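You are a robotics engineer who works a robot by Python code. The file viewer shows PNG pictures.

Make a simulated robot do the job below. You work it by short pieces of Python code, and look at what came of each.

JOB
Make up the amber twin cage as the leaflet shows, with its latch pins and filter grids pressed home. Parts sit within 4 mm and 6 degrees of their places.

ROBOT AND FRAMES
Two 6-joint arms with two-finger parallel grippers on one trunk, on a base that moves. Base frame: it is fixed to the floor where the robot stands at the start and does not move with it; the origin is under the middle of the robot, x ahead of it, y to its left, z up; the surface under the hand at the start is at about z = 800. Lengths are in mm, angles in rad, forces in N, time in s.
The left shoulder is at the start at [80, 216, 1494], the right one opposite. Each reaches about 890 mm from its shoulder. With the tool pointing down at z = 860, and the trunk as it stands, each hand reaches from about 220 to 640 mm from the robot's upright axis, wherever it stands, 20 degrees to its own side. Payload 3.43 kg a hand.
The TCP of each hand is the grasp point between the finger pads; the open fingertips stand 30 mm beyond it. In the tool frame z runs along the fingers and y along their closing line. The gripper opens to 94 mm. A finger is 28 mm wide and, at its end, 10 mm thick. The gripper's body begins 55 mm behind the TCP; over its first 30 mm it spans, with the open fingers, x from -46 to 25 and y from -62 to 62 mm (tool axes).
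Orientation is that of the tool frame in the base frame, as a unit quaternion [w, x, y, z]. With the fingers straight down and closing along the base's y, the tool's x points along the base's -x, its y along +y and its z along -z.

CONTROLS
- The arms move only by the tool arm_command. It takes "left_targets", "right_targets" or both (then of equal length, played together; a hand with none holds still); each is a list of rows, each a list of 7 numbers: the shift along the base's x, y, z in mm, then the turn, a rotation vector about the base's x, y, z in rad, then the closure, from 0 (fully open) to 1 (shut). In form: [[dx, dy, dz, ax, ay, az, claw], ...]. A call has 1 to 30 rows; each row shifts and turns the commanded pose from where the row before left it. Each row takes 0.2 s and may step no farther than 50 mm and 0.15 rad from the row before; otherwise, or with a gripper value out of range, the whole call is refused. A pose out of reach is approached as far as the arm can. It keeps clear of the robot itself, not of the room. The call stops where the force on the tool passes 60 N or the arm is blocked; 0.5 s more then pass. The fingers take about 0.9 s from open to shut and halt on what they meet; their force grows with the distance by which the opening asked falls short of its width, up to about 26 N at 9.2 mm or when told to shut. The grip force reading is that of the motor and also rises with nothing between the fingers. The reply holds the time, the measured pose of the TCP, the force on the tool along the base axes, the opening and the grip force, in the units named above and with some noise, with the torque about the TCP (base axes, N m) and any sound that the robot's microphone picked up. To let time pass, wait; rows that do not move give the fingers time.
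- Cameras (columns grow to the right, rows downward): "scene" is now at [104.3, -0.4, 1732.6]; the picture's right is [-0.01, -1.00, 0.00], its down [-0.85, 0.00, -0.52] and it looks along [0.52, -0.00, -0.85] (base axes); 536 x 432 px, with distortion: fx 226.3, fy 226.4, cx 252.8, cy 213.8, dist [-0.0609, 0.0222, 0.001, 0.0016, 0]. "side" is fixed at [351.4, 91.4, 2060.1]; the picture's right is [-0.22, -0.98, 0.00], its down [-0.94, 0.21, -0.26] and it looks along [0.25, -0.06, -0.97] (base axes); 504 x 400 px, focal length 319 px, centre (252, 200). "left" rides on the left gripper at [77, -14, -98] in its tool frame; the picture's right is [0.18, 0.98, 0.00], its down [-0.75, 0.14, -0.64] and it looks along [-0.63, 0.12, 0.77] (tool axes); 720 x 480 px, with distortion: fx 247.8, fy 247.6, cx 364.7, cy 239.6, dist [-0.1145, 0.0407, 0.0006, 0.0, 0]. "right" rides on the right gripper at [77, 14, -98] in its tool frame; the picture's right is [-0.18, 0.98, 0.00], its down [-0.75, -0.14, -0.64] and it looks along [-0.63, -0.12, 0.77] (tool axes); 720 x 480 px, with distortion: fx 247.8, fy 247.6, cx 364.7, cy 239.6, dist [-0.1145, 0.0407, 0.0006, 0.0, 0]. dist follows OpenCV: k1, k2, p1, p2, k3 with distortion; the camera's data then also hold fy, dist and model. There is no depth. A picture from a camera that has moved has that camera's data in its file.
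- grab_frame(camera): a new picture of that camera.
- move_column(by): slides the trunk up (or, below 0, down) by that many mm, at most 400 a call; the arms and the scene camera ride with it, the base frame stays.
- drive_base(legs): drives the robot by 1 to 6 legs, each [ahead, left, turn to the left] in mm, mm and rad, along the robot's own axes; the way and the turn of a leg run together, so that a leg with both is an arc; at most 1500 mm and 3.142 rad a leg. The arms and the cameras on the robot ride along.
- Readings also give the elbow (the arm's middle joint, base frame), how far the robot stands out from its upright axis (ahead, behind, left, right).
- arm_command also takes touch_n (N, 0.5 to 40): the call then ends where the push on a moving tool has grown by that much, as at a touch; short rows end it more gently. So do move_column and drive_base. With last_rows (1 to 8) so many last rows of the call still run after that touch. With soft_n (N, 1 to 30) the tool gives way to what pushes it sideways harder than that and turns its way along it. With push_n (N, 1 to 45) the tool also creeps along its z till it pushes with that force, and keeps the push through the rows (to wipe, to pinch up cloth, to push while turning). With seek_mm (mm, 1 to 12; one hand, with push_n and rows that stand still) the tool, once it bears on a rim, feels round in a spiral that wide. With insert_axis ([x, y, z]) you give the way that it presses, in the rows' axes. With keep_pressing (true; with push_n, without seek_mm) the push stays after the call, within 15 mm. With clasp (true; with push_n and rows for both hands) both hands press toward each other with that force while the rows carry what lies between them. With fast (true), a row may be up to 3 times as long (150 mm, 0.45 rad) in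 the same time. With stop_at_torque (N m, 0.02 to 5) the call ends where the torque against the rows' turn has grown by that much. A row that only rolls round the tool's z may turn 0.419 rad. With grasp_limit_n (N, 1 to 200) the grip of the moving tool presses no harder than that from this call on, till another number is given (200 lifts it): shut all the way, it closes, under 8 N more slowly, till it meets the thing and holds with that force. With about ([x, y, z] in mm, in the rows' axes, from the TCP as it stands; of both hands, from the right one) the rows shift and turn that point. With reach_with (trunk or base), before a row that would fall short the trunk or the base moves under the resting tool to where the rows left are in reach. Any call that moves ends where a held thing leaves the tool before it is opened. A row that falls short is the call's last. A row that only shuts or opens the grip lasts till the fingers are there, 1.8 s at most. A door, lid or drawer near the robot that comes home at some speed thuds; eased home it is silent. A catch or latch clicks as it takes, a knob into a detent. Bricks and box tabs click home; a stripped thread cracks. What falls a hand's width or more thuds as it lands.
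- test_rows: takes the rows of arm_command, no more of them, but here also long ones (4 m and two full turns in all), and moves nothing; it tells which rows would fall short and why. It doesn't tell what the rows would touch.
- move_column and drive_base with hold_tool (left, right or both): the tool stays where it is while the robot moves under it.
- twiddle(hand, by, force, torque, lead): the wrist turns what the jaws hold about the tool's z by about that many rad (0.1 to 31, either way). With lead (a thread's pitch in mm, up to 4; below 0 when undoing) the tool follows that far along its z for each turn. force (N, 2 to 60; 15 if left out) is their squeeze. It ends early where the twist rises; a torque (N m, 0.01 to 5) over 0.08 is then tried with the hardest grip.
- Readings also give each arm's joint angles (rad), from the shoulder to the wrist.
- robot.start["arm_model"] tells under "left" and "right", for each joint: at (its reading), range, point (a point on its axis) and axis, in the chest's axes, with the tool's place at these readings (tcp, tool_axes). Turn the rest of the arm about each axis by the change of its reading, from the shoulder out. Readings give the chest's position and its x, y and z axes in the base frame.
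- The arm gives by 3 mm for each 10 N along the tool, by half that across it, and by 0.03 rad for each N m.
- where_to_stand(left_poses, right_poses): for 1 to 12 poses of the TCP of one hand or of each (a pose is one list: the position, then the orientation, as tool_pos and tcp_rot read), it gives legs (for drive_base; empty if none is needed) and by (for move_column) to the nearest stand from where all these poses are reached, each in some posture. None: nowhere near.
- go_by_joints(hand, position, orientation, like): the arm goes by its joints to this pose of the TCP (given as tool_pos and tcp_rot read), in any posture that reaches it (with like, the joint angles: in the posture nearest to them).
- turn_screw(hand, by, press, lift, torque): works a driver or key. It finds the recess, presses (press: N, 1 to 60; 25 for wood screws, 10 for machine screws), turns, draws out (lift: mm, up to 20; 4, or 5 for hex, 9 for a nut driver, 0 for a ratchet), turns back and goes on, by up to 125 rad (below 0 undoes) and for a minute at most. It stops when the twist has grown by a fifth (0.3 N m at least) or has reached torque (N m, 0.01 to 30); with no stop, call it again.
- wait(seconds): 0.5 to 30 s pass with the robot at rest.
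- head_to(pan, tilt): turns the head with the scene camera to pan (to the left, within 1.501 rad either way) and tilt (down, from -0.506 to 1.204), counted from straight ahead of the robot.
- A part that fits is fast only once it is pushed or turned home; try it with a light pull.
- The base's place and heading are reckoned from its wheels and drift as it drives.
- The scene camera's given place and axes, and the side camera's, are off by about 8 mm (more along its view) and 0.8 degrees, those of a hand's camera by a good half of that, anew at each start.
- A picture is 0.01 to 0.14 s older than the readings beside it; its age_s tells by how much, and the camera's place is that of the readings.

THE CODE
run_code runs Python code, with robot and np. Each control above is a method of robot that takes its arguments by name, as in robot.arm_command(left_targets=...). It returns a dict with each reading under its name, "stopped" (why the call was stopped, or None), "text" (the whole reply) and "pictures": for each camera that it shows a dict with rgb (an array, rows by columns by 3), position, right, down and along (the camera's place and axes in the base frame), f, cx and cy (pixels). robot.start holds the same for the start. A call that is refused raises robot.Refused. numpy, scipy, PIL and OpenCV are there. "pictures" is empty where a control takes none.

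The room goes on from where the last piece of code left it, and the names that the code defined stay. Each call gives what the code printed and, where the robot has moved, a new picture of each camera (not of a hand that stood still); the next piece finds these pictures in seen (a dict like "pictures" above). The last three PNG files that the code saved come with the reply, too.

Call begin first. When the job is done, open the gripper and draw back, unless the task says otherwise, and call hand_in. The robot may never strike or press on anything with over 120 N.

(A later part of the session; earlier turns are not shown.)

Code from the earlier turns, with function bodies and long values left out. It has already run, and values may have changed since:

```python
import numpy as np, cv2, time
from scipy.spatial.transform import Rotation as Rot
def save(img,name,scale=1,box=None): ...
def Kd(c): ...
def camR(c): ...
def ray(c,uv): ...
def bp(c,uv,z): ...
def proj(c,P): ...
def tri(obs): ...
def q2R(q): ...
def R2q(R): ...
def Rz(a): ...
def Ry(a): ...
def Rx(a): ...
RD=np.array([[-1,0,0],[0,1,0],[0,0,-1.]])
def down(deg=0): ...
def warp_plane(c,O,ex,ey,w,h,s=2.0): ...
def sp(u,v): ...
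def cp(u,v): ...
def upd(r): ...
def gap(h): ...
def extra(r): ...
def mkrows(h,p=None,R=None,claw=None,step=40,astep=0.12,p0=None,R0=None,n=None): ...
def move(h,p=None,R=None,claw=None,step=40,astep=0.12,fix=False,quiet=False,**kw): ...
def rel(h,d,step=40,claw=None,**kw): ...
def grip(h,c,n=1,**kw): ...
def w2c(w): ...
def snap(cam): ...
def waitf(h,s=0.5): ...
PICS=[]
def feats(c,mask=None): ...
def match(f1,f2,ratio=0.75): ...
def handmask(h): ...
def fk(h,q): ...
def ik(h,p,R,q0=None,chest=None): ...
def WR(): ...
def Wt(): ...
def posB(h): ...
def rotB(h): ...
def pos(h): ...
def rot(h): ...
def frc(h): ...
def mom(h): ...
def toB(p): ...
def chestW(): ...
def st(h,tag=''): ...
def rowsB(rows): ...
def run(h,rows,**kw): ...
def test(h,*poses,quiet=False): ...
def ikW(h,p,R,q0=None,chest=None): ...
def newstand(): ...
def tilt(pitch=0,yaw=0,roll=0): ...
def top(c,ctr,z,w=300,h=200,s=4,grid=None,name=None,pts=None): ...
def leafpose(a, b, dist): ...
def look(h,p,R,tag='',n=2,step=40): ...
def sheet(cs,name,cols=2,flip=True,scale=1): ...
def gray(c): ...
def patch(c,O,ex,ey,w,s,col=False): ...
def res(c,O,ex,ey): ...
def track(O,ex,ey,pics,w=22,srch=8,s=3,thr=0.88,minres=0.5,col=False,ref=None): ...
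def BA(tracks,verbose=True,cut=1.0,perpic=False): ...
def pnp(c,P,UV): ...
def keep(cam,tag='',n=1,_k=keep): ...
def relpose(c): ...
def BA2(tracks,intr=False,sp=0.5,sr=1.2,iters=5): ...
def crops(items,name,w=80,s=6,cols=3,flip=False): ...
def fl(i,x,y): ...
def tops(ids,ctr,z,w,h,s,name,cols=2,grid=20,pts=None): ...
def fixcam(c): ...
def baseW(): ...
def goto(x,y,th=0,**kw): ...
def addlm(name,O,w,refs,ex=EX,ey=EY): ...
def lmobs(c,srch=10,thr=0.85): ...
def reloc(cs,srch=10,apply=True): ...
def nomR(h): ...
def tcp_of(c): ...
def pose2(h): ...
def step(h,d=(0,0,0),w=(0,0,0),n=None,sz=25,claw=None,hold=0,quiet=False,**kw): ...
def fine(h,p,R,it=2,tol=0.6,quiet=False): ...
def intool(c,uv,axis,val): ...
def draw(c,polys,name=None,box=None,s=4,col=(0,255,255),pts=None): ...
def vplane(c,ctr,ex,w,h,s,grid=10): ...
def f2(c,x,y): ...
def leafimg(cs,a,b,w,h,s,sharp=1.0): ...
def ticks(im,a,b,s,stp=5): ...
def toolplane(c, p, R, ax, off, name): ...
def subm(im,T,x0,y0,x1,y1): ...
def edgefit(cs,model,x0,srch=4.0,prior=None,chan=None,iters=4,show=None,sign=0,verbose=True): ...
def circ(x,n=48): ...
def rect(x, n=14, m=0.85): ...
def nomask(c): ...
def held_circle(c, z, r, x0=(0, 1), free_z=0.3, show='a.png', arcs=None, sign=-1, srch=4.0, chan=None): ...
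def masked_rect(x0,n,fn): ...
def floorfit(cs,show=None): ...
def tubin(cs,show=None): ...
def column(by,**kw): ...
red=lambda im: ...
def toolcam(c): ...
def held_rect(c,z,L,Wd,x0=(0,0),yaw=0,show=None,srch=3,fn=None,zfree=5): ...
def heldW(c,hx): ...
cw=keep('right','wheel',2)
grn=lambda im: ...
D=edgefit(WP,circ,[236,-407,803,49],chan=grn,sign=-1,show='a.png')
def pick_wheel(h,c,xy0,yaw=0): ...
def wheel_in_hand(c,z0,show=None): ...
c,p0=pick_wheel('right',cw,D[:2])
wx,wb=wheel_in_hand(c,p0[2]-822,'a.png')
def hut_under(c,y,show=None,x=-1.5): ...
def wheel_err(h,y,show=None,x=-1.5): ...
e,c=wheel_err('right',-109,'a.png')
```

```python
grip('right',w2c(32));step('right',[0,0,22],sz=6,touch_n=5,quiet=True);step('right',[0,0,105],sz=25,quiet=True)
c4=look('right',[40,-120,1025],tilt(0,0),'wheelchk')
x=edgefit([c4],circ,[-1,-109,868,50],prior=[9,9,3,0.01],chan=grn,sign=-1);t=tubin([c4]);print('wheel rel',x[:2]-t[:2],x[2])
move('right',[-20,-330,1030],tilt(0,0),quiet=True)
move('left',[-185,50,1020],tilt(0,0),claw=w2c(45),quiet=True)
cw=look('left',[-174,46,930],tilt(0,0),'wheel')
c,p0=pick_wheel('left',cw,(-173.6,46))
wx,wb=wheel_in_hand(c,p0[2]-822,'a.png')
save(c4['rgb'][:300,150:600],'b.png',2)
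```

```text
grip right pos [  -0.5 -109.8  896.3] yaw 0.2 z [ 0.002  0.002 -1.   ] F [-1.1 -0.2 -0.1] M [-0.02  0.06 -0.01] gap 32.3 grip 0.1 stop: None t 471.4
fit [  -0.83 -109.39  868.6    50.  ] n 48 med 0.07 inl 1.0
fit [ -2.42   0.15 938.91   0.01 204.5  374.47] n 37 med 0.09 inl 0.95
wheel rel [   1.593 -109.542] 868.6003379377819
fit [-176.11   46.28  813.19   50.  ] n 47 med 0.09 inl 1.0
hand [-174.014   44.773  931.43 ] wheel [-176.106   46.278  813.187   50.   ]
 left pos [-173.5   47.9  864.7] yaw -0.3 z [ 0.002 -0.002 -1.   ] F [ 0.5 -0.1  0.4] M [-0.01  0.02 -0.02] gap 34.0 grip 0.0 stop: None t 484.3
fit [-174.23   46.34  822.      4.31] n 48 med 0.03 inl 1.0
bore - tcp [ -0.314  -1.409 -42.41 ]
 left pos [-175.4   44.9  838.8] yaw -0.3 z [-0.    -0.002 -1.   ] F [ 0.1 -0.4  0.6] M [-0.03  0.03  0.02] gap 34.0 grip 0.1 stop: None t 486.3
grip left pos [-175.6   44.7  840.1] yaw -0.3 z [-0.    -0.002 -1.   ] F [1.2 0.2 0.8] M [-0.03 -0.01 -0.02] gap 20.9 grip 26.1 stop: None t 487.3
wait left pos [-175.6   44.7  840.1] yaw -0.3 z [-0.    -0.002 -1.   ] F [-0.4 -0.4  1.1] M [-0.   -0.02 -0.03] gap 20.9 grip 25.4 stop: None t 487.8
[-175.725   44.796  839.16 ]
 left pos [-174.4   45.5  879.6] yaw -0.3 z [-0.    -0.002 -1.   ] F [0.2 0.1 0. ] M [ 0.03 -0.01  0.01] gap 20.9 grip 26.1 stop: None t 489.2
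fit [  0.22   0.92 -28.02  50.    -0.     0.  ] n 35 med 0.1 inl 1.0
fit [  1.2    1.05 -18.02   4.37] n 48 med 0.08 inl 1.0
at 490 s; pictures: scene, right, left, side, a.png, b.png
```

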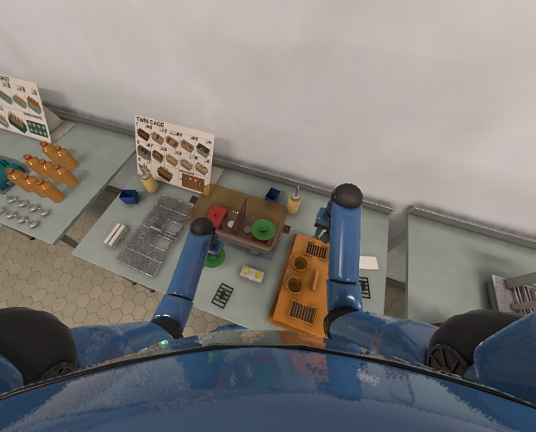

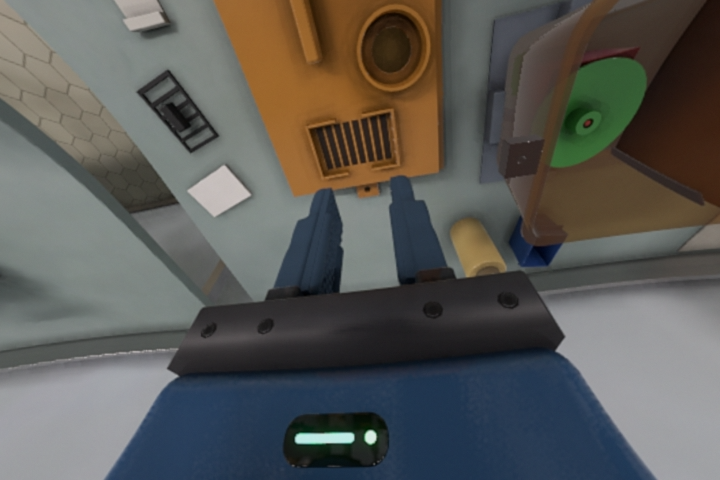

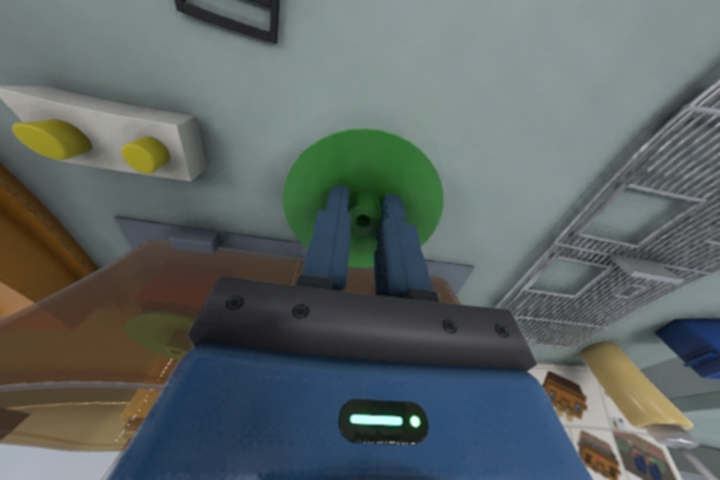

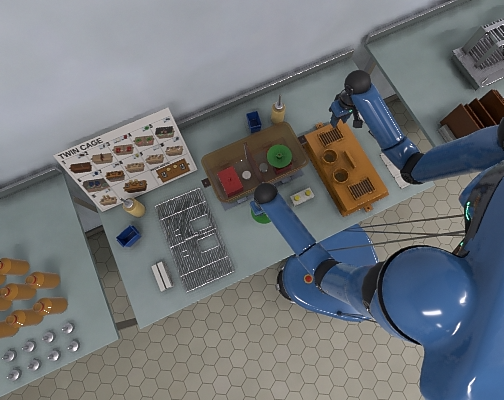

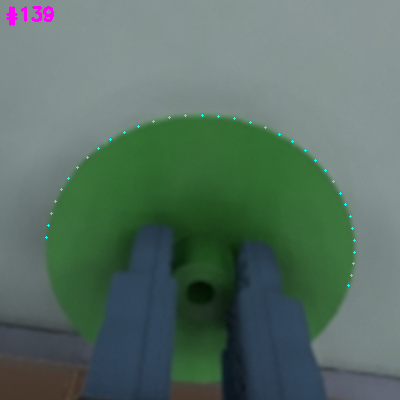

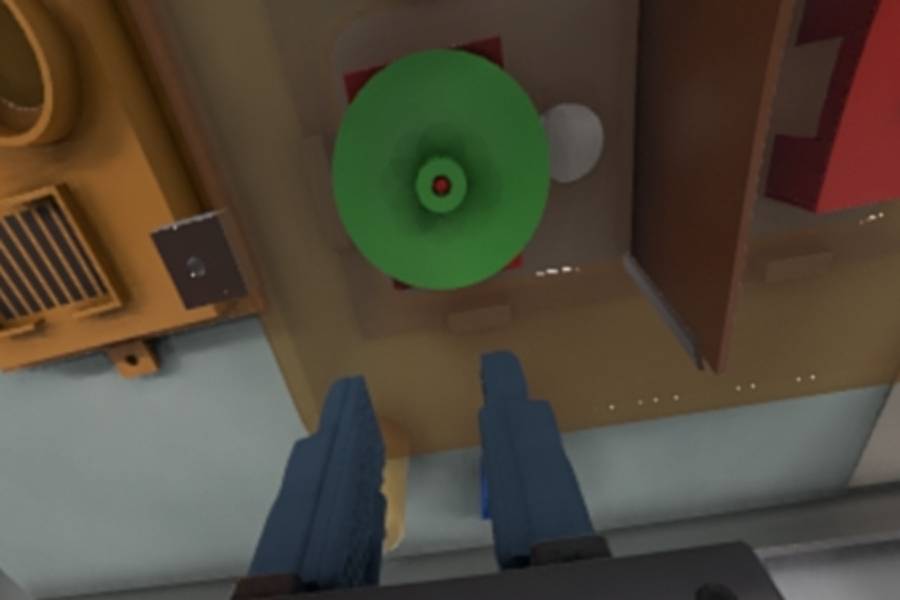

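```python
if test('left',([-180,46,1005],tilt(0,0)),([-2,111,1005],None),([-2,111,892],None)):
    move('left',[-182,46,1005],tilt(0,0),step=25,quiet=True);move('left',[-2,110.5,1005],tilt(0,0),step=25,quiet=True)
    fine('left',[-2,110.5,960],tilt(0,0),it=1)
    e,c=wheel_err('left',111.5)
    step('left',[-e[0],-e[1],26-e[2]],sz=10,touch_n=3,hold=2)
    e,c=wheel_err('left',111.5,'a.png')
    step('left',[-0.8*e[0],-0.8*e[1],23.5-e[2]],hold=2,quiet=True)
    e,c=wheel_err('left',111.5,'b.png')
```

```text
left 4 rows: every row is in reach
   !! off target by [ 1.256 -1.581  5.2  ]
fine left [ -1.6 113.4 957.2] err [ 0.4  2.9 -2.8] [-0.9  0.9 -4.6] F [ 0.2 -0.6  0. ]
fit [ -2.48 111.75 855.3   -0.36 100.    70.  ] n 67 med 0.1 inl 1.0
fit [  0.     0.95 -27.93  50.    -0.     0.  ] n 35 med 0.16 inl 1.0
fit [  1.16   1.06 -17.93   4.35] n 48 med 0.1 inl 1.0
tcp [ -2.095 112.558 957.394] wheel bottom [ -2.165 113.442 917.46 ] hut [ -2.481 111.751 855.296] -> err [ 0.32  1.69 62.16] axis [-0.002 -0.002 -1.   ]
 left pos [ -1.  110.8 921.5] yaw -0.2 z [ 0.  0. -1.] F [-0.3  0.1 -0.8] M [-0.01  0.02  0.03] gap 20.9 grip 25.7 stop: None t 497.2
fit [ -1.85 112.53 855.18  -0.28 100.    70.  ] n 60 med 0.07 inl 1.0
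fit [  0.01   0.97 -28.36  50.    -0.     0.  ] n 35 med 0.2 inl 1.0
fit [  1.46   1.14 -18.36   4.35] n 48 med 0.07 inl 1.0
tcp [ -0.914 110.466 921.836] wheel bottom [ -0.911 111.401 881.476] hut [ -1.848 112.534 855.179] -> err [ 0.94 -1.13 26.3 ] axis [-0.    -0.001 -1.   ]
fit [ -2.86 111.28 855.36  -0.18 100.    70.  ] n 58 med 0.05 inl 1.0
fit [ -0.04   0.96 -28.29  50.    -0.     0.  ] n 35 med 0.21 inl 1.0
fit [  1.41   1.07 -18.29   4.39] n 48 med 0.12 inl 1.0
tcp [ -2.797 110.029 918.521] wheel bottom [ -2.893 110.911 878.234] hut [ -2.862 111.283 855.365] -> err [-0.03 -0.37 22.87] axis [-0.002 -0.002 -1.   ]
at 499 s; pictures: scene, left, side, a.png, b.png
```

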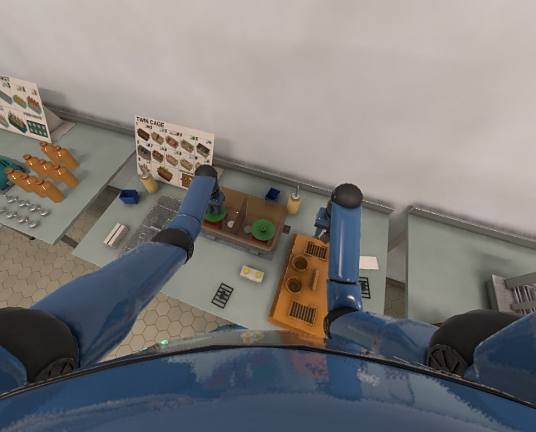

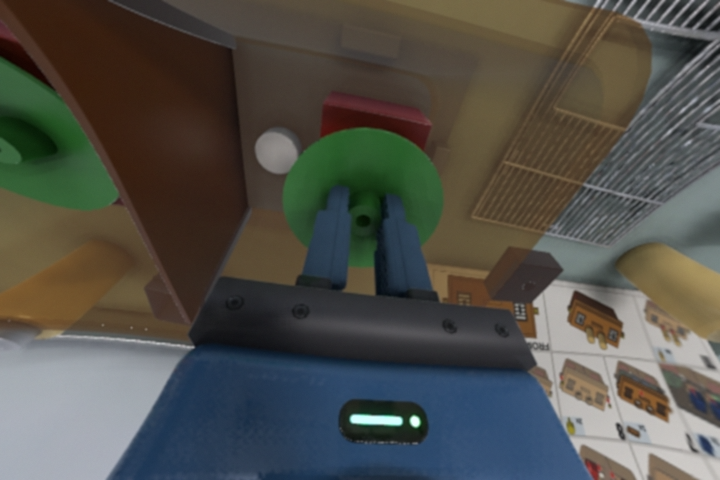

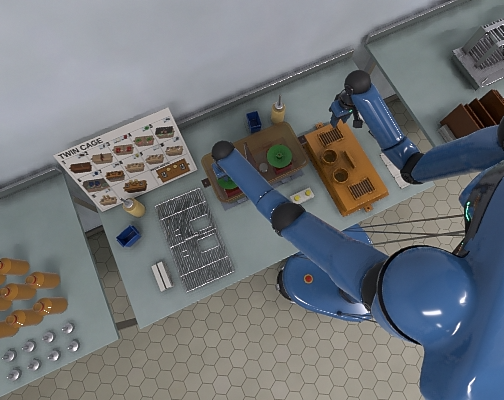

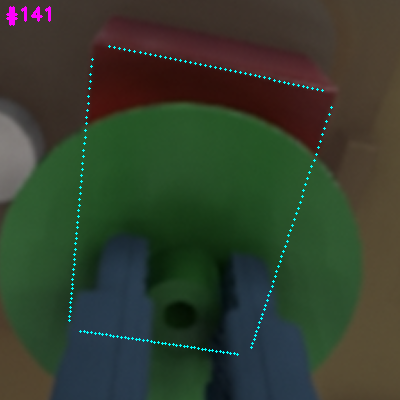

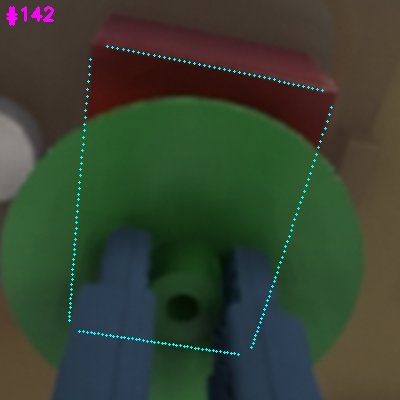

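```python
r=step('left',[-0.3,0.3,-27],sz=1,touch_n=2.5)
e,c=wheel_err('left',111.5,'a.png')
if e[2]<3:
    grip('left',w2c(32));step('left',[0,0,22],sz=6,touch_n=5,quiet=True);step('left',[0,0,105],sz=25,quiet=True)
    k1=look('left',[50,110,1025],tilt(0,0),'chk');k2=look('left',[60,10,1050],tilt(0,0),'chk')
    for cc in (k1,k2):
        t=tubin([cc])
        for y in (111,-109):
            if cc is k1 and y<0: continue
            x=edgefit([cc],circ,[-1,y,868.3,50],prior=[9,9,0.5,0.01],chan=grn,sign=-1);print('wheel rel',x[:2]-t[:2],x[2])
    tops([k2],(0,0),868.3,400,220,3.6,'b.png',cols=1)
```

```text
left pos [ -1.8 111.5 895.9] yaw -0.2 z [ 0.  0. -1.] F [-0.3  0.4  1.5] M [ 0.01 -0.02 -0.01] gap 20.9 grip 26.4 stop: stopped in row 25 (left hand): the force on the tool changed by as much as was asked; the commanded pose now lies on the row's line, as far along as the tool got t 504.5
   >> stopped in row 25 (left hand): the force on the tool changed by as much as was asked; the commanded pose now lies on the row's line, as far along as the tool got
fit [ -0.56 112.33 855.    -0.19 100.    70.  ] n 35 med 0.05 inl 1.0
fit [ -0.02   1.01 -28.32  50.    -0.     0.  ] n 35 med 0.17 inl 1.0
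fit [  1.37   1.1  -18.32   4.45] n 48 med 0.06 inl 1.0
tcp [ -2.389 111.452 896.026] wheel bottom [ -2.429 112.458 855.702] hut [ -0.56  112.328 854.996] -> err [-1.87  0.13  0.71] axis [-0. -0. -1.]
grip left pos [ -1.5 111.6 895.4] yaw -0.2 z [ 0.  0. -1.] F [ 0.3  0.3 -0.2] M [ 0.01 -0.02  0.01] gap 31.8 grip 0.1 stop: None t 505.9
fit [ -1.63   1.04 938.92   0.14 204.5  374.47] n 38 med 0.11 inl 0.97
fit [ -2.12 111.89 869.35  50.  ] n 48 med 0.11 inl 1.0
wheel rel [ -0.493 110.85 ] 869.3467101161926
fit [ -2.22  -0.22 937.77  -0.05 204.5  374.47] n 42 med 0.1 inl 0.98
fit [ -2.45 110.36 868.48  50.  ] n 48 med 0.11 inl 1.0
wheel rel [ -0.226 110.583] 868.4829354783287
fit [  -1.63 -109.11  868.74   50.  ] n 36 med 0.12 inl 1.0
wheel rel [   0.595 -108.89 ] 868.7353090428696
at 513 s; pictures: scene, left, side, a.png, b.png
```

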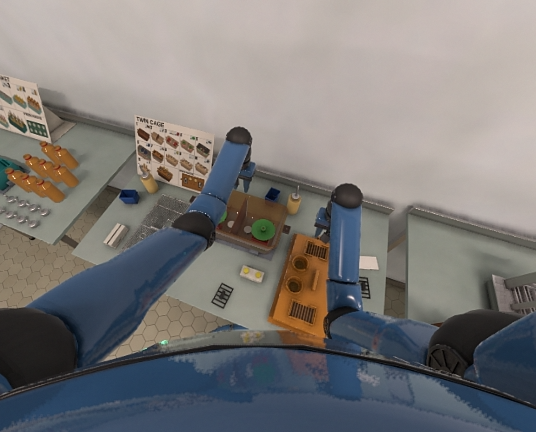

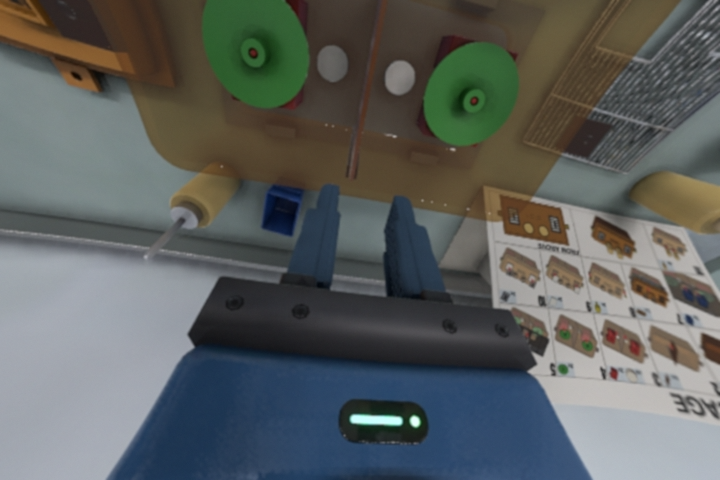

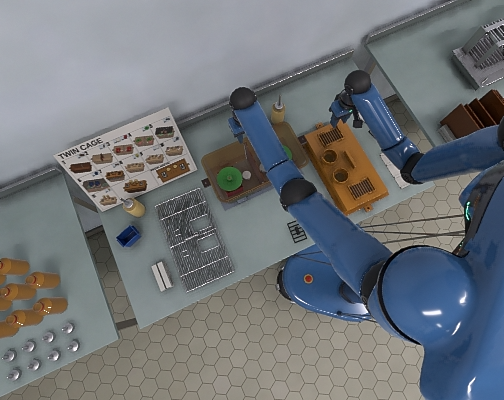

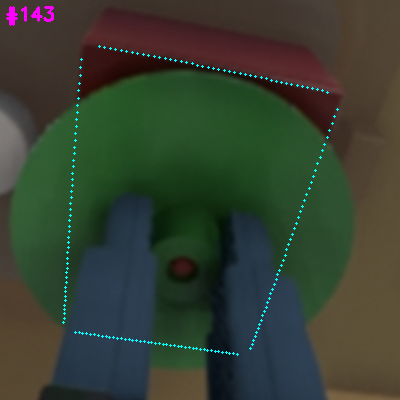

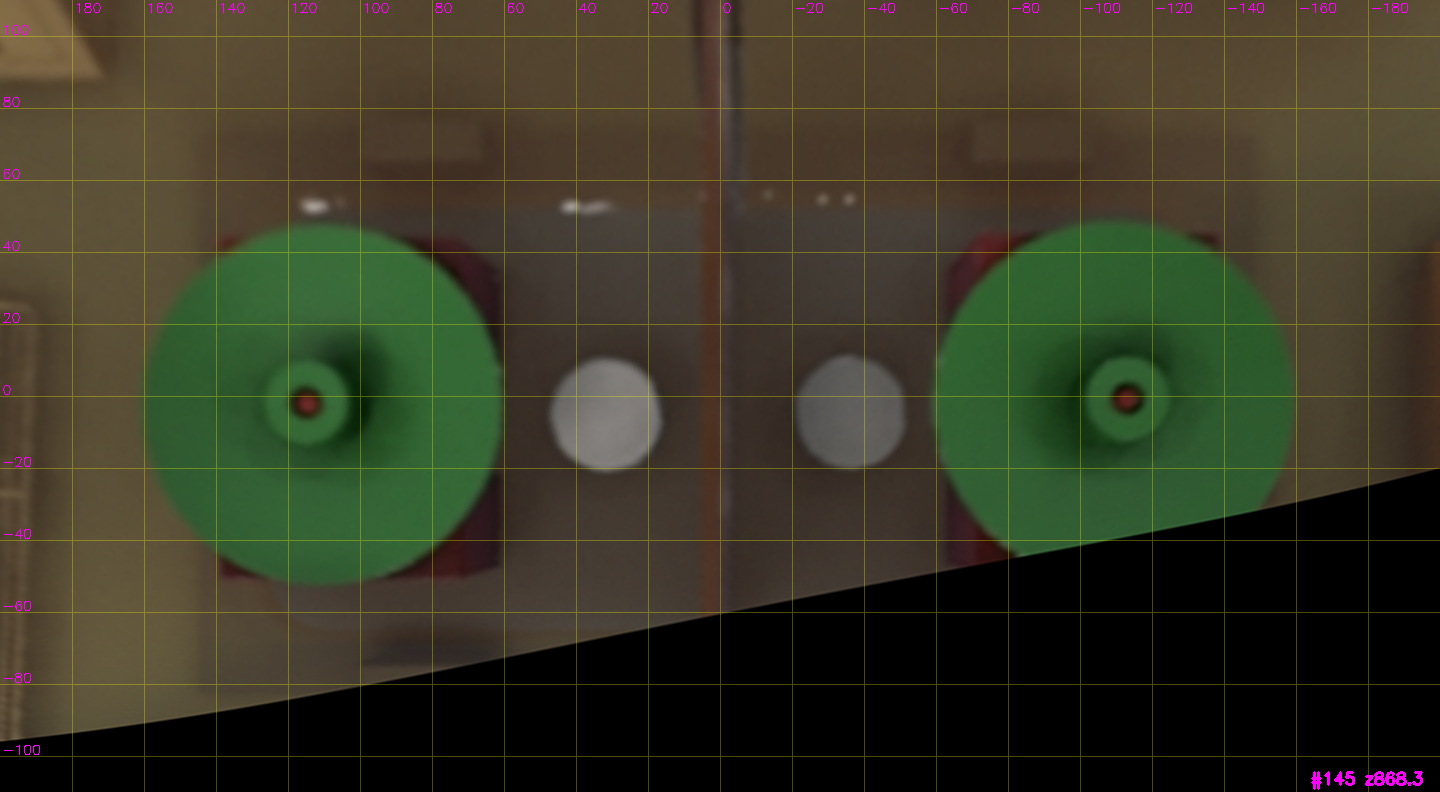

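```python
move('left',[-130,60,1035],tilt(0,20),claw=0,quiet=True)
move('right',[-20,-330,1035],tilt(0,20),claw=0,quiet=True)
r=upd(robot.drive_base(legs=[[*map(float,(Rz(-baseW()[2])@np.array([-565-baseW()[0],-100-baseW()[1],0]))[:2]),0.]]));print(r['stopped'],baseW())
goto(-565,-100,0)
goto(-565,60,0);upd(robot.wait(seconds=0.5))
L=[keep('left','loc',2),keep('right','loc',2)]
L.append(look('left',[0,280,1030],tilt(0,0),'loc'))
L.append(look('right',[-130,-100,1020],tilt(0,0),'loc'))
L.append(look('left',[-140,380,1020],tilt(0,90),'wire'))
L.append(look('left',[-140,300,960],tilt(0,90),'wire'))
reloc(L);tubin([c for c in L if c is not None])
tops([L[-2],23,20],(-140,310),808,240,420,2.6,'a.png',cols=3)
crops([(PICS[112],(480,80)),(PICS[20],(410,20)),(PICS[25],(590,85)),(L[-1],(360,130)),(PICS[82],(515,205)),(PICS[53],(535,10))],'b.png',w=100,s=5)
```

```text
!! off target by [-3.908  1.043  0.9  ]
None (np.float64(-565.7039289948455), np.float64(-99.03270757414029), np.float64(0.3462454042028173))
drive stop: None [-565.501  -99.904    0.001]
drive stop: None [-565.363   59.525    0.001]
reloc dx,dy,dth(mrad) [-0.11  2.37  1.45] shift at tub [-0.02  3.18  0.  ]
 pic 146 1 med 1.46 [ 0.6 -0.3  0.1  0.3  0.5  0. ] {'jigFL': 1.5}
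 pic 147 5 med 0.25 [ 0.2 -0.3 -0.6 -0.2 -0.4  0.3] {'pinblock0': 1.1, 'pinblock2': 0.2, 'pinblock3': 0.2, 'jigFR': 1.1}
 pic 148 7 med 0.18 [-0.1 -0.7  0.4  0.6  0.2  0.2] {}
 pic 149 13 med 0.23 [-0.2  0.7 -0.6 -0.7  0.   0.5] {'pinblock0': 0.3, 'pinblock1': 0.1, 'pinblock2': 0.2, 'pinblock3': 0.4, 'jigFR': 0.5, 'jigFL': 0.2}
 pic 150 7 med 0.23 [-0.5 -0.7  0.8 -0.  -0.2  0.6] {}
 pic 151 7 med 0.22 [-0.1 -0.8  0.7  0.  -0.1  0.7] {}
fit [ -3.49  -0.44 939.61  -0.18 204.5  374.47] n 132 med 0.31 inl 0.75
at 531 s; pictures: scene, right, left, side, a.png, b.png
```

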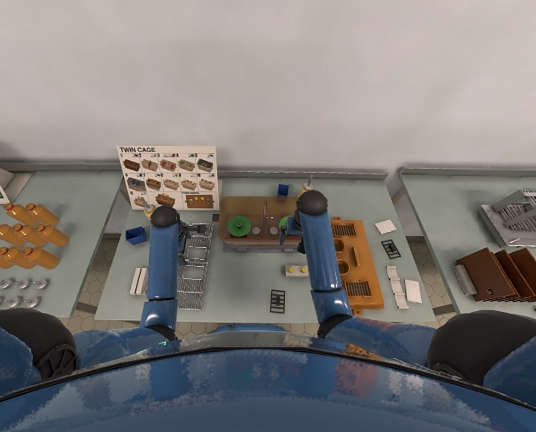

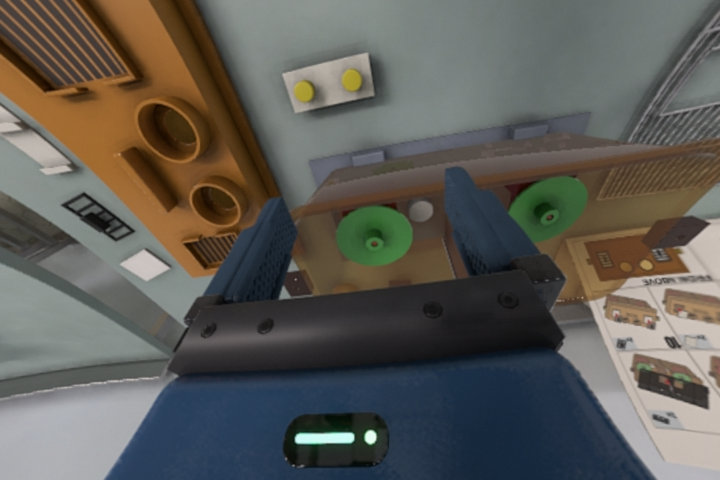

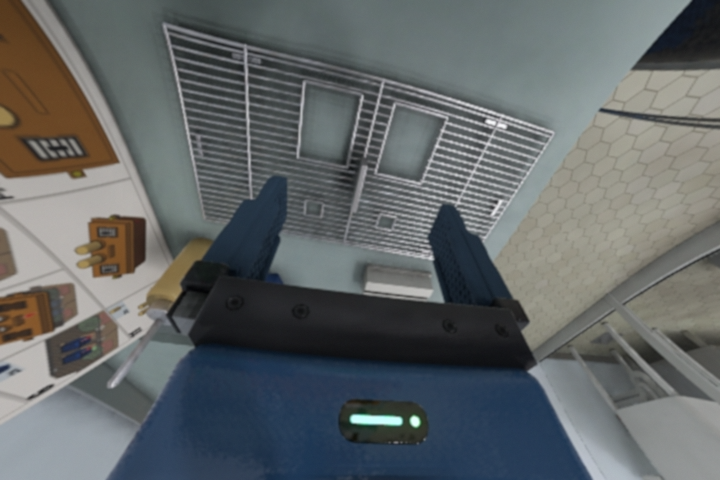

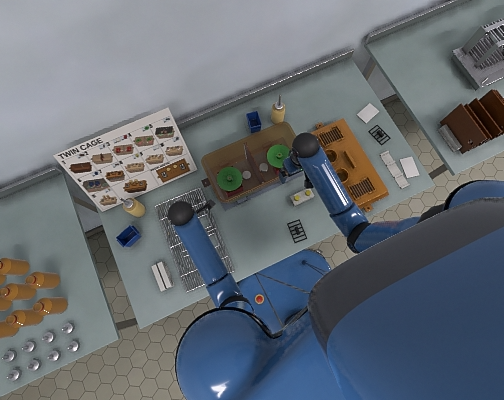

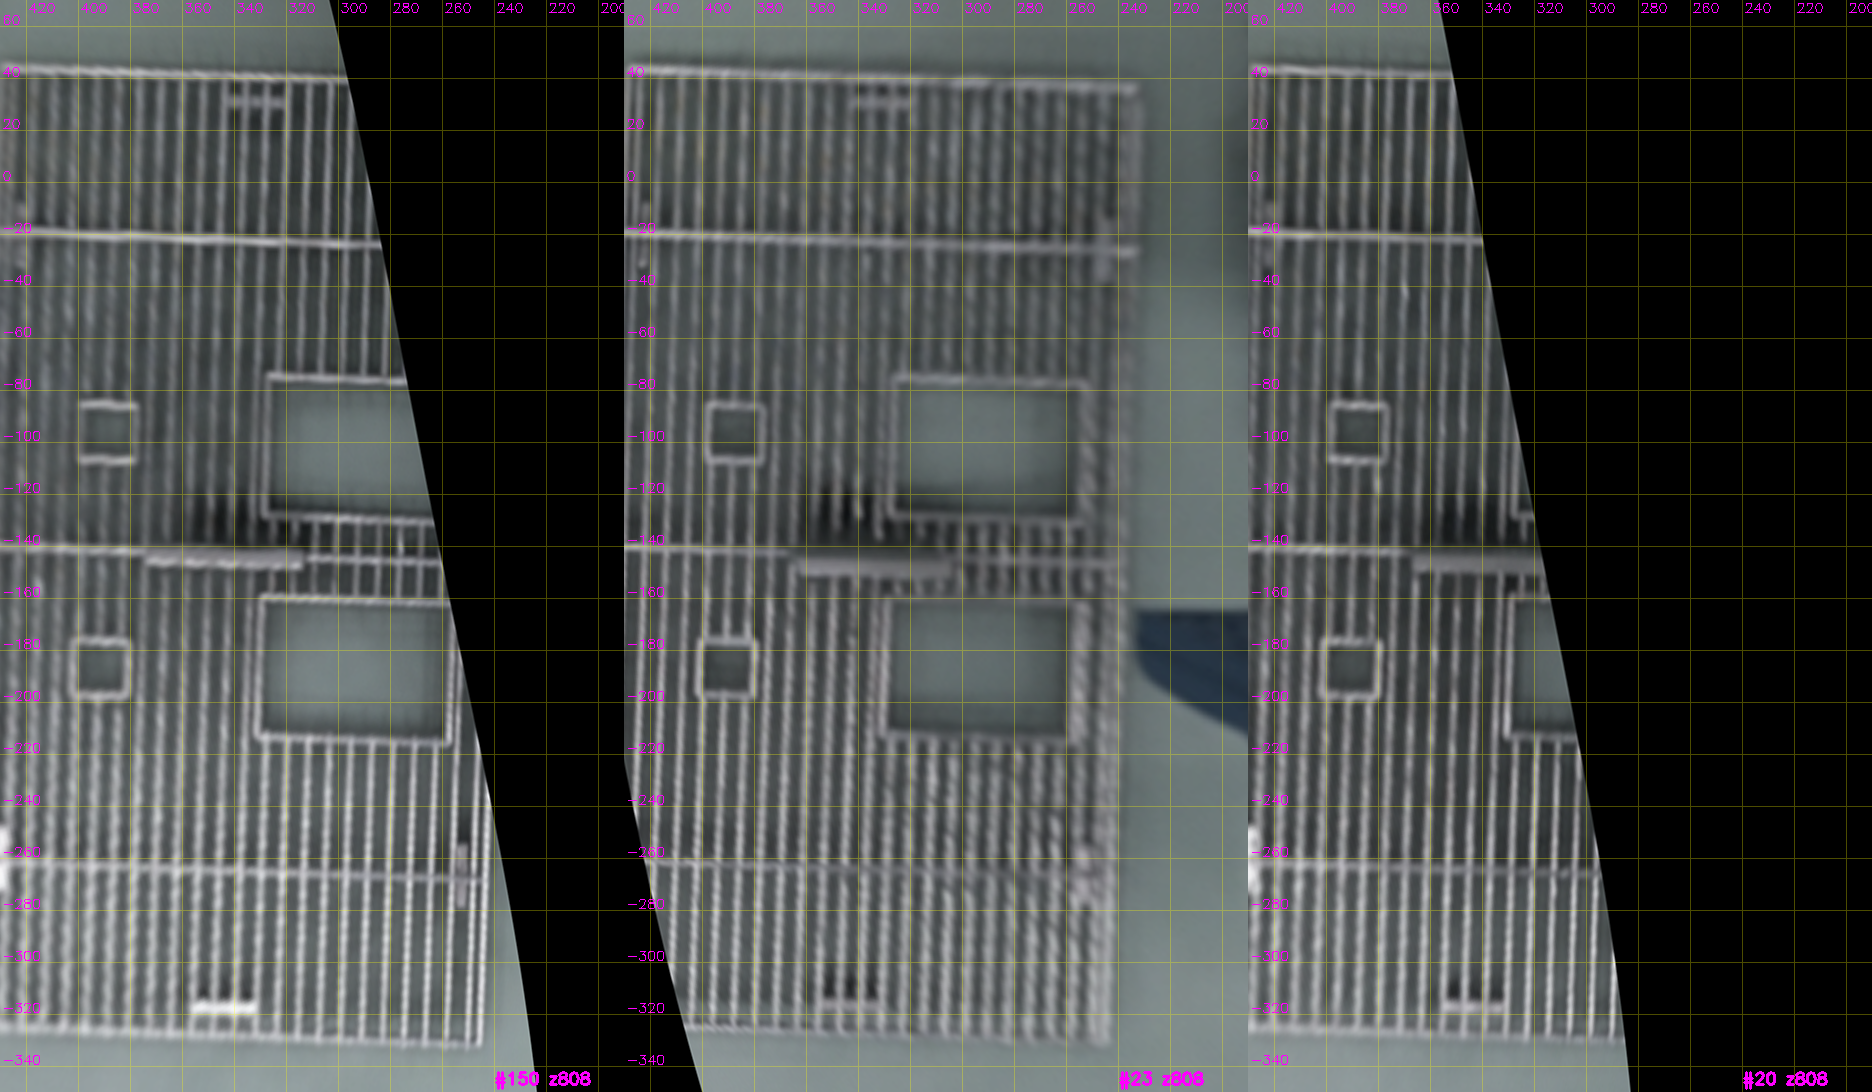

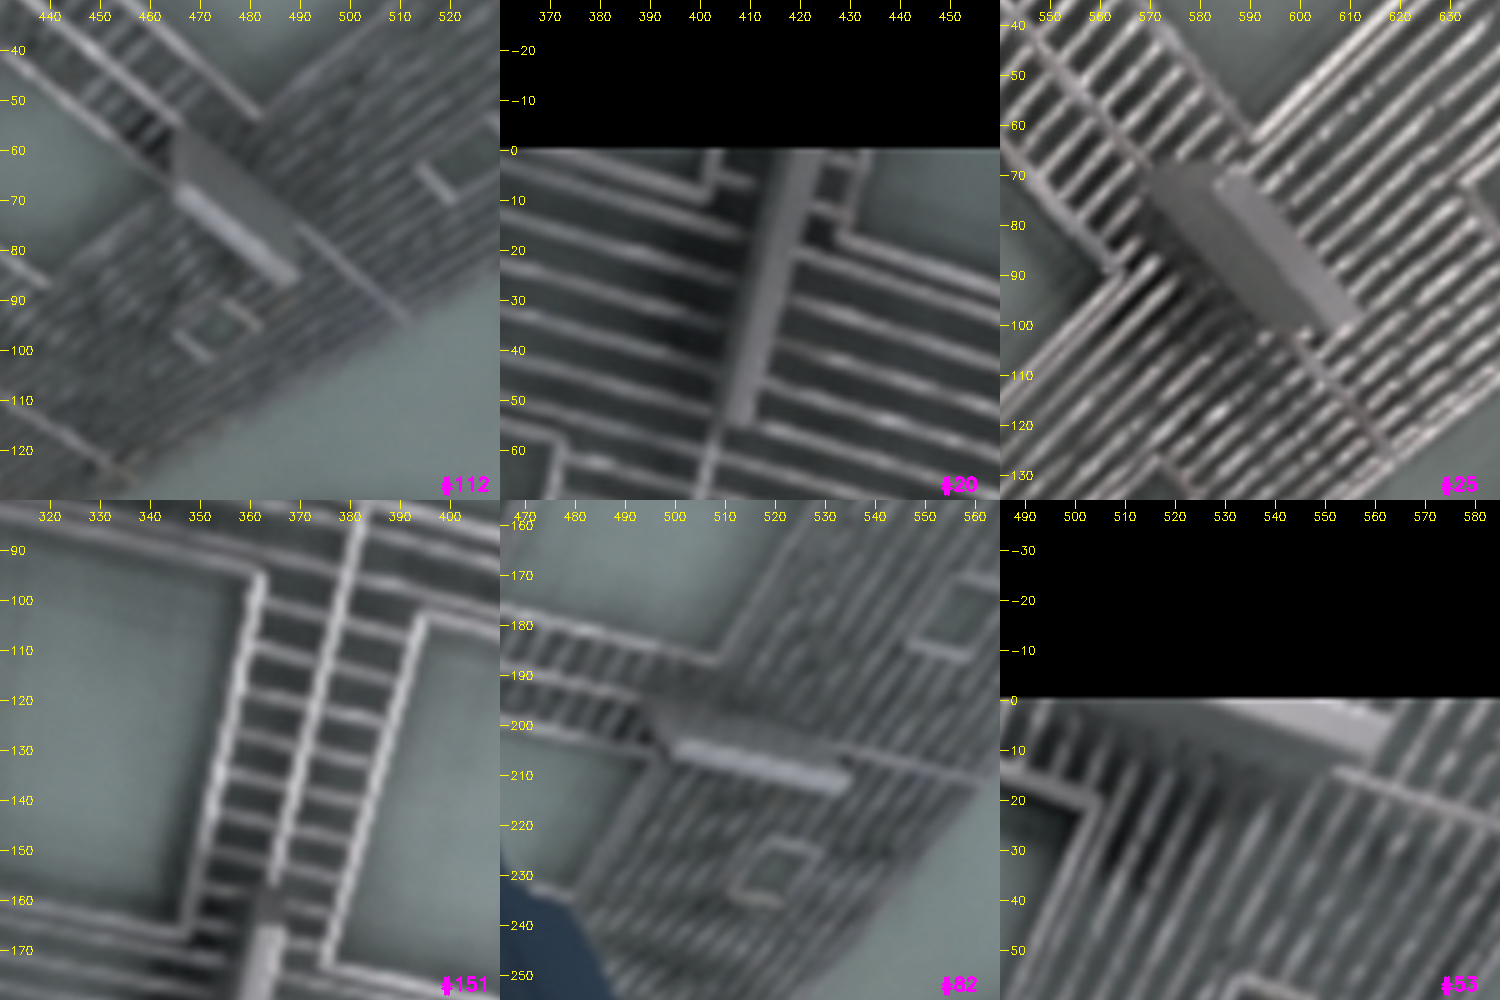

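```python
cw=look('left',[-144,340,930],tilt(0,88),'wire')
print('handle ends',tri([(PICS[112],(466,68)),(PICS[25],(586,70)),(PICS[151],(364,166)),(PICS[82],(500,205))]),tri([(PICS[112],(488,85.5)),(PICS[25],(611,100)),(PICS[20],(408,54.5)),(PICS[82],(535,211))]))
tops([151,cw],(-144,340),808,240,400,3.4,'a.png',cols=2,grid=10)
tops([151,cw,23,25],(-144,340),828,90,40,8,'b.png',cols=2,grid=10)
```

```text
handle ends (array([-143.64 ,  312.503,  836.823]), [0.52, 0.7, 0.67, 0.73]) (array([-142.786,  366.452,  836.197]), [1.61, 1.16, 0.19, 1.18])
at 532 s; pictures: scene, left, side, a.png, b.png
```

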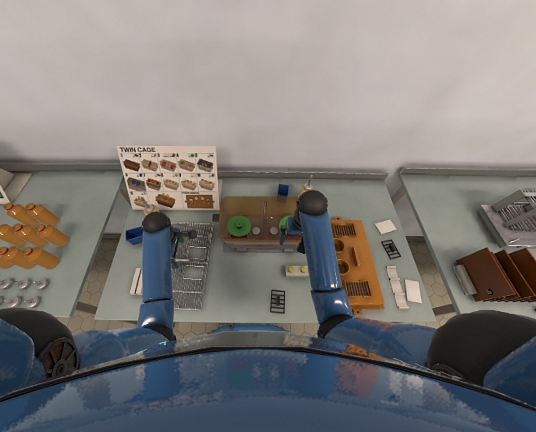

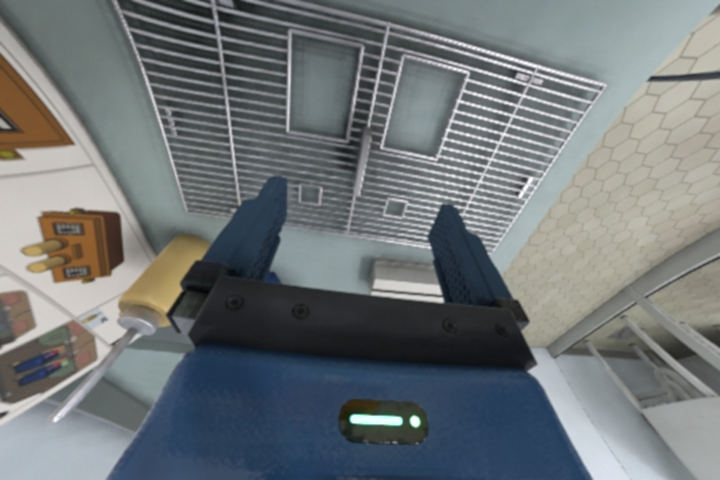

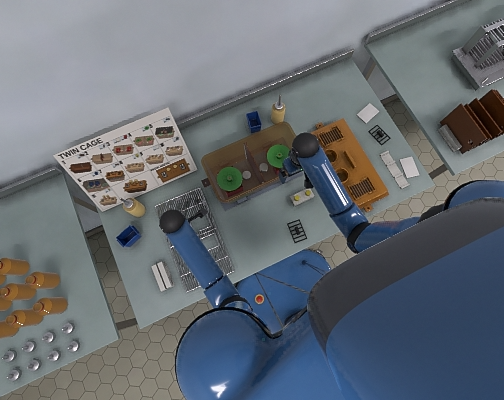

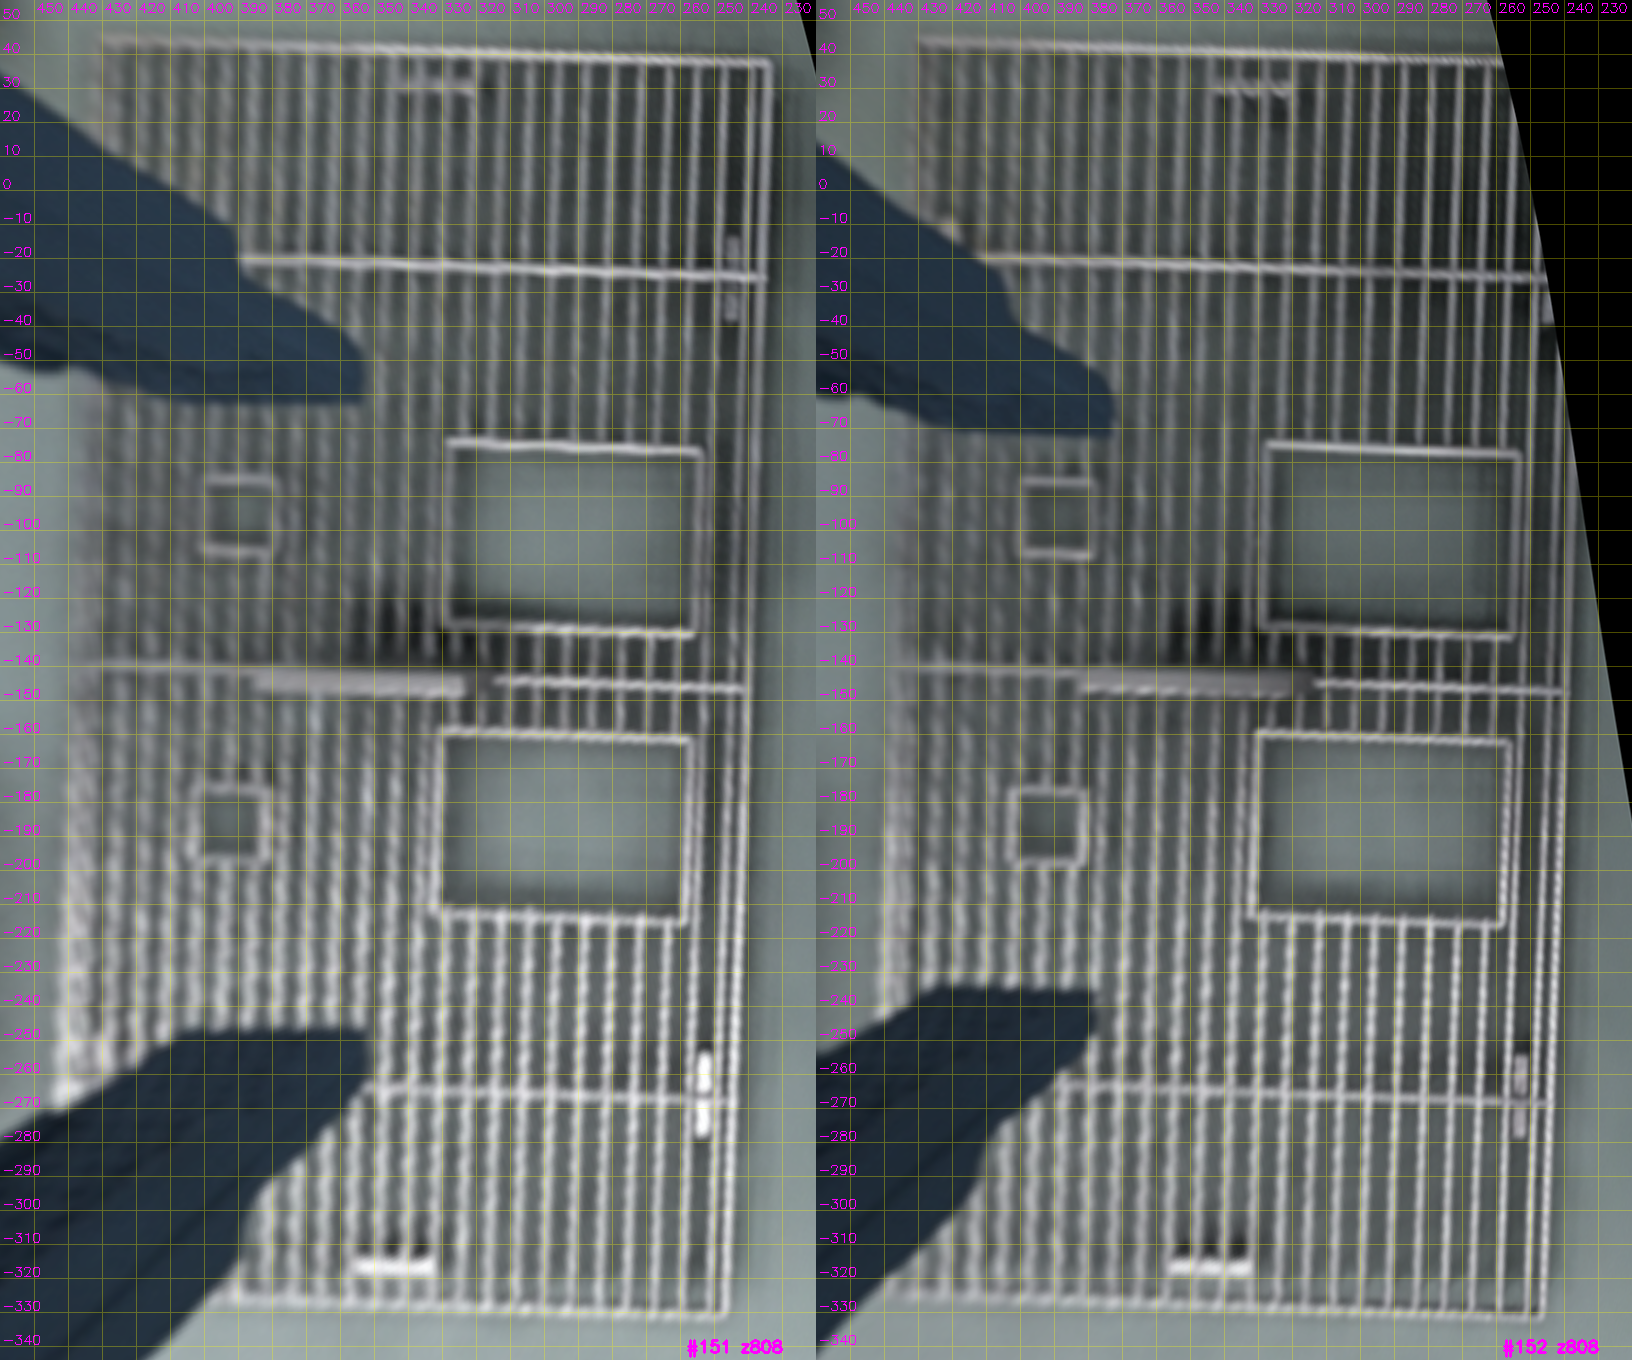

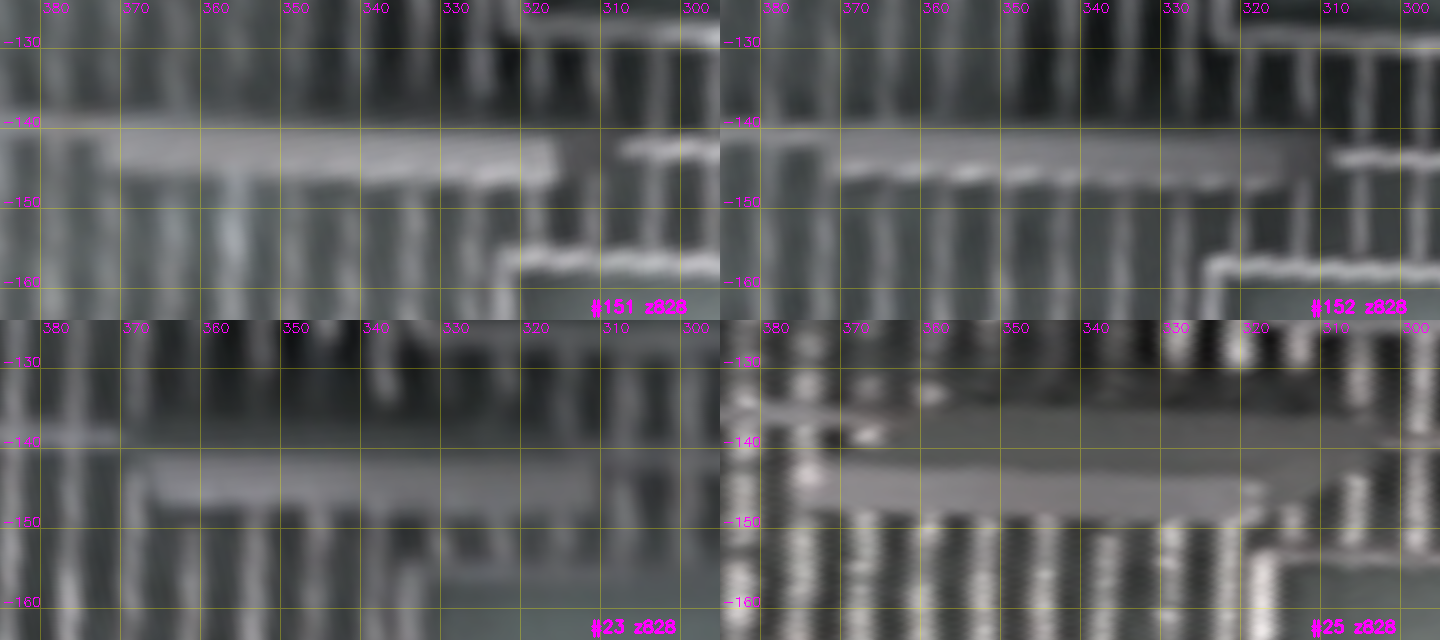

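```python
src=open('lib6.py').read()
src=src.replace("show=None,sign=0,verbose=True)","show=None,sign=0,verbose=True,ridge=False)").replace("            mk=c.get(","            if ridge: g=pr.sum(2);g=g-g.min(1,keepdims=True)\n            mk=c.get(")
open('lib6.py','w').write(src);exec(src)
def seg(a,b,n,nrm): return np.linspace(a,b,n),np.tile(nrm,(n,1))
def wiremodel(x):
    # x,y,z,yaw,pitch,roll(mrad), u0,u1,v0,v1,vc,ve,ue
    u0,u1,v0,v1,vc,ve,ue=x[6:13];Sg=[]
    for s in(1,-1):
        for v in(v0,v1): Sg.append(seg([u0+6,s*v,0],[u1-6,s*v,0],10,[0,1.,0]))
        for v in(vc,ve): Sg.append(seg([-ue+6,s*v,0],[ue-6,s*v,0],16,[0,1.,0]))
        for u in(u0,u1): Sg.append(seg([u,s*(v0+6),0],[u,s*(v1-6),0],10,[1.,0,0]))
        Sg.append(seg([-ue,s*10,0],[-ue,s*(ve-6),0],16,[1.,0,0]))
    P=np.vstack([a for a,b in Sg]);N=np.vstack([b for a,b in Sg]);R=Rz(np.radians(x[3]))@Ry(x[4]/1000)@Rx(x[5]/1000)
    return P@R.T+x[:3],N@R.T
WL=edgefit([PICS[i] for i in (150,151,152,20,23,22)],wiremodel,[-143.5,339.7,809,88,0,0,-84.5,-11.5,15.5,69.5,121,184.5,99],prior=[5,5,3,2,1e-3,1e-3,3,3,3,3,3,3,3],srch=2.2,ridge=True)
FIX=[1e-3]*7
x=edgefit([cw],wiremodel,WL,prior=[5,5,1,2,1e-3,1e-3]+FIX,srch=2.2,ridge=True);p,R=tcp_of(cw)
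step('left',[x[0]-p[0],x[1]-p[1],880-p[2]],w=Rot.from_matrix(tilt(0,x[3])@R.T).as_rotvec(),claw=w2c(26),sz=12,touch_n=5);upd(robot.wait(seconds=0.5))
c=keep('left','wire',2);p,R=tcp_of(c);x=edgefit([c],wiremodel,x,prior=[5,5,1,2,1e-3,1e-3]+FIX,srch=2.2,ridge=True);print(x[:3]-p)
step('left',[x[0]-p[0]+0.9,x[1]-p[1],x[2]+35-p[2]],sz=8,touch_n=4)
grip('left',1.0,grasp_limit_n=200);waitf('left')
def wire_in_hand(c,x0,show=None):
    d=toolcam(c);m=np.full((480,720),255,np.uint8);m[272:]=0;cv2.fillPoly(m,[np.array([[335,180],[400,185],[430,300],[305,300]])],0);d['mask']=m
    return edgefit([d],wiremodel,x0,prior=[5,5,3,2,30,30]+FIX,srch=2.2,ridge=True,show=show)
c0=keep('left','wire',2);wh=wire_in_hand(c0,np.r_[0,0.9,-35,0,0,0,WL[6:]])
step('left',[0,0,25],sz=4);waitf('left',1)
c1=keep('left','wire',2);wh=wire_in_hand(c1,wh)
```

```text
fit [-143.36  339.88  810.57   88.01    0.      0.    -84.18  -10.95   15.38   68.66  120.11  182.71   99.83] n 730 med 0.23 inl 0.86
fit [-143.61  339.85  810.24   87.96    0.      0.    -84.18  -10.95   15.38   68.66  120.11  182.71   99.83] n 148 med 0.1 inl 0.98
 left pos [-143.8  338.9  881.2] yaw 88.1 z [-0.003  0.    -1.   ] F [-0.4 -0.2  0.3] M [-0.01 -0.02  0.02] gap 26.6 grip 0.0 stop: None t 534.7
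fit [-143.82  340.24  811.08   87.93    0.      0.    -84.18  -10.95   15.38   68.66  120.11  182.71   99.83] n 138 med 0.12 inl 0.99
[  1.005   0.352 -70.111]
 left pos [-143.1  339.9  846.3] yaw 88.1 z [-0.003  0.    -1.   ] F [0.6 0.2 0.6] M [-0.02  0.01  0.02] gap 26.6 grip 0.1 stop: None t 537.1
grip left pos [-142.8  339.9  845.9] yaw 87.8 z [-0.001  0.002 -1.   ] F [ 0.7  0.2 -0.1] M [-0.03 -0.02  0.14] gap 6.0 grip 26.0 stop: None t 537.8
wait left pos [-142.9  339.9  845.9] yaw 87.8 z [-0.001  0.002 -1.   ] F [ 0.5  0.1 -0.3] M [-0.   -0.09  0.13] gap 6.0 grip 26.0 stop: None t 538.3
fit [ -0.79   1.3  -35.21   0.11   0.96   1.39 -84.18 -10.95  15.38  68.66 120.11 182.71  99.83] n 133 med 0.08 inl 0.97
 left pos [-143.5  339.9  872.5] yaw 87.8 z [-0.002  0.003 -1.   ] F [-0.  -0.2 -3.8] M [-0.02 -0.03  0.  ] gap 6.0 grip 26.1 stop: None t 540.0
wait left pos [-143.4  339.9  872.3] yaw 87.8 z [-0.002  0.003 -1.   ] F [ 0.5 -0.  -3.7] M [ 0.    0.02 -0.01] gap 6.0 grip 26.1 stop: None t 541.0
fit [ -0.83   1.34 -35.26  -0.02   1.89   1.97 -84.18 -10.95  15.38  68.66 120.11 182.71  99.83] n 132 med 0.1 inl 0.98
at 541 s; pictures: scene, left, side
```

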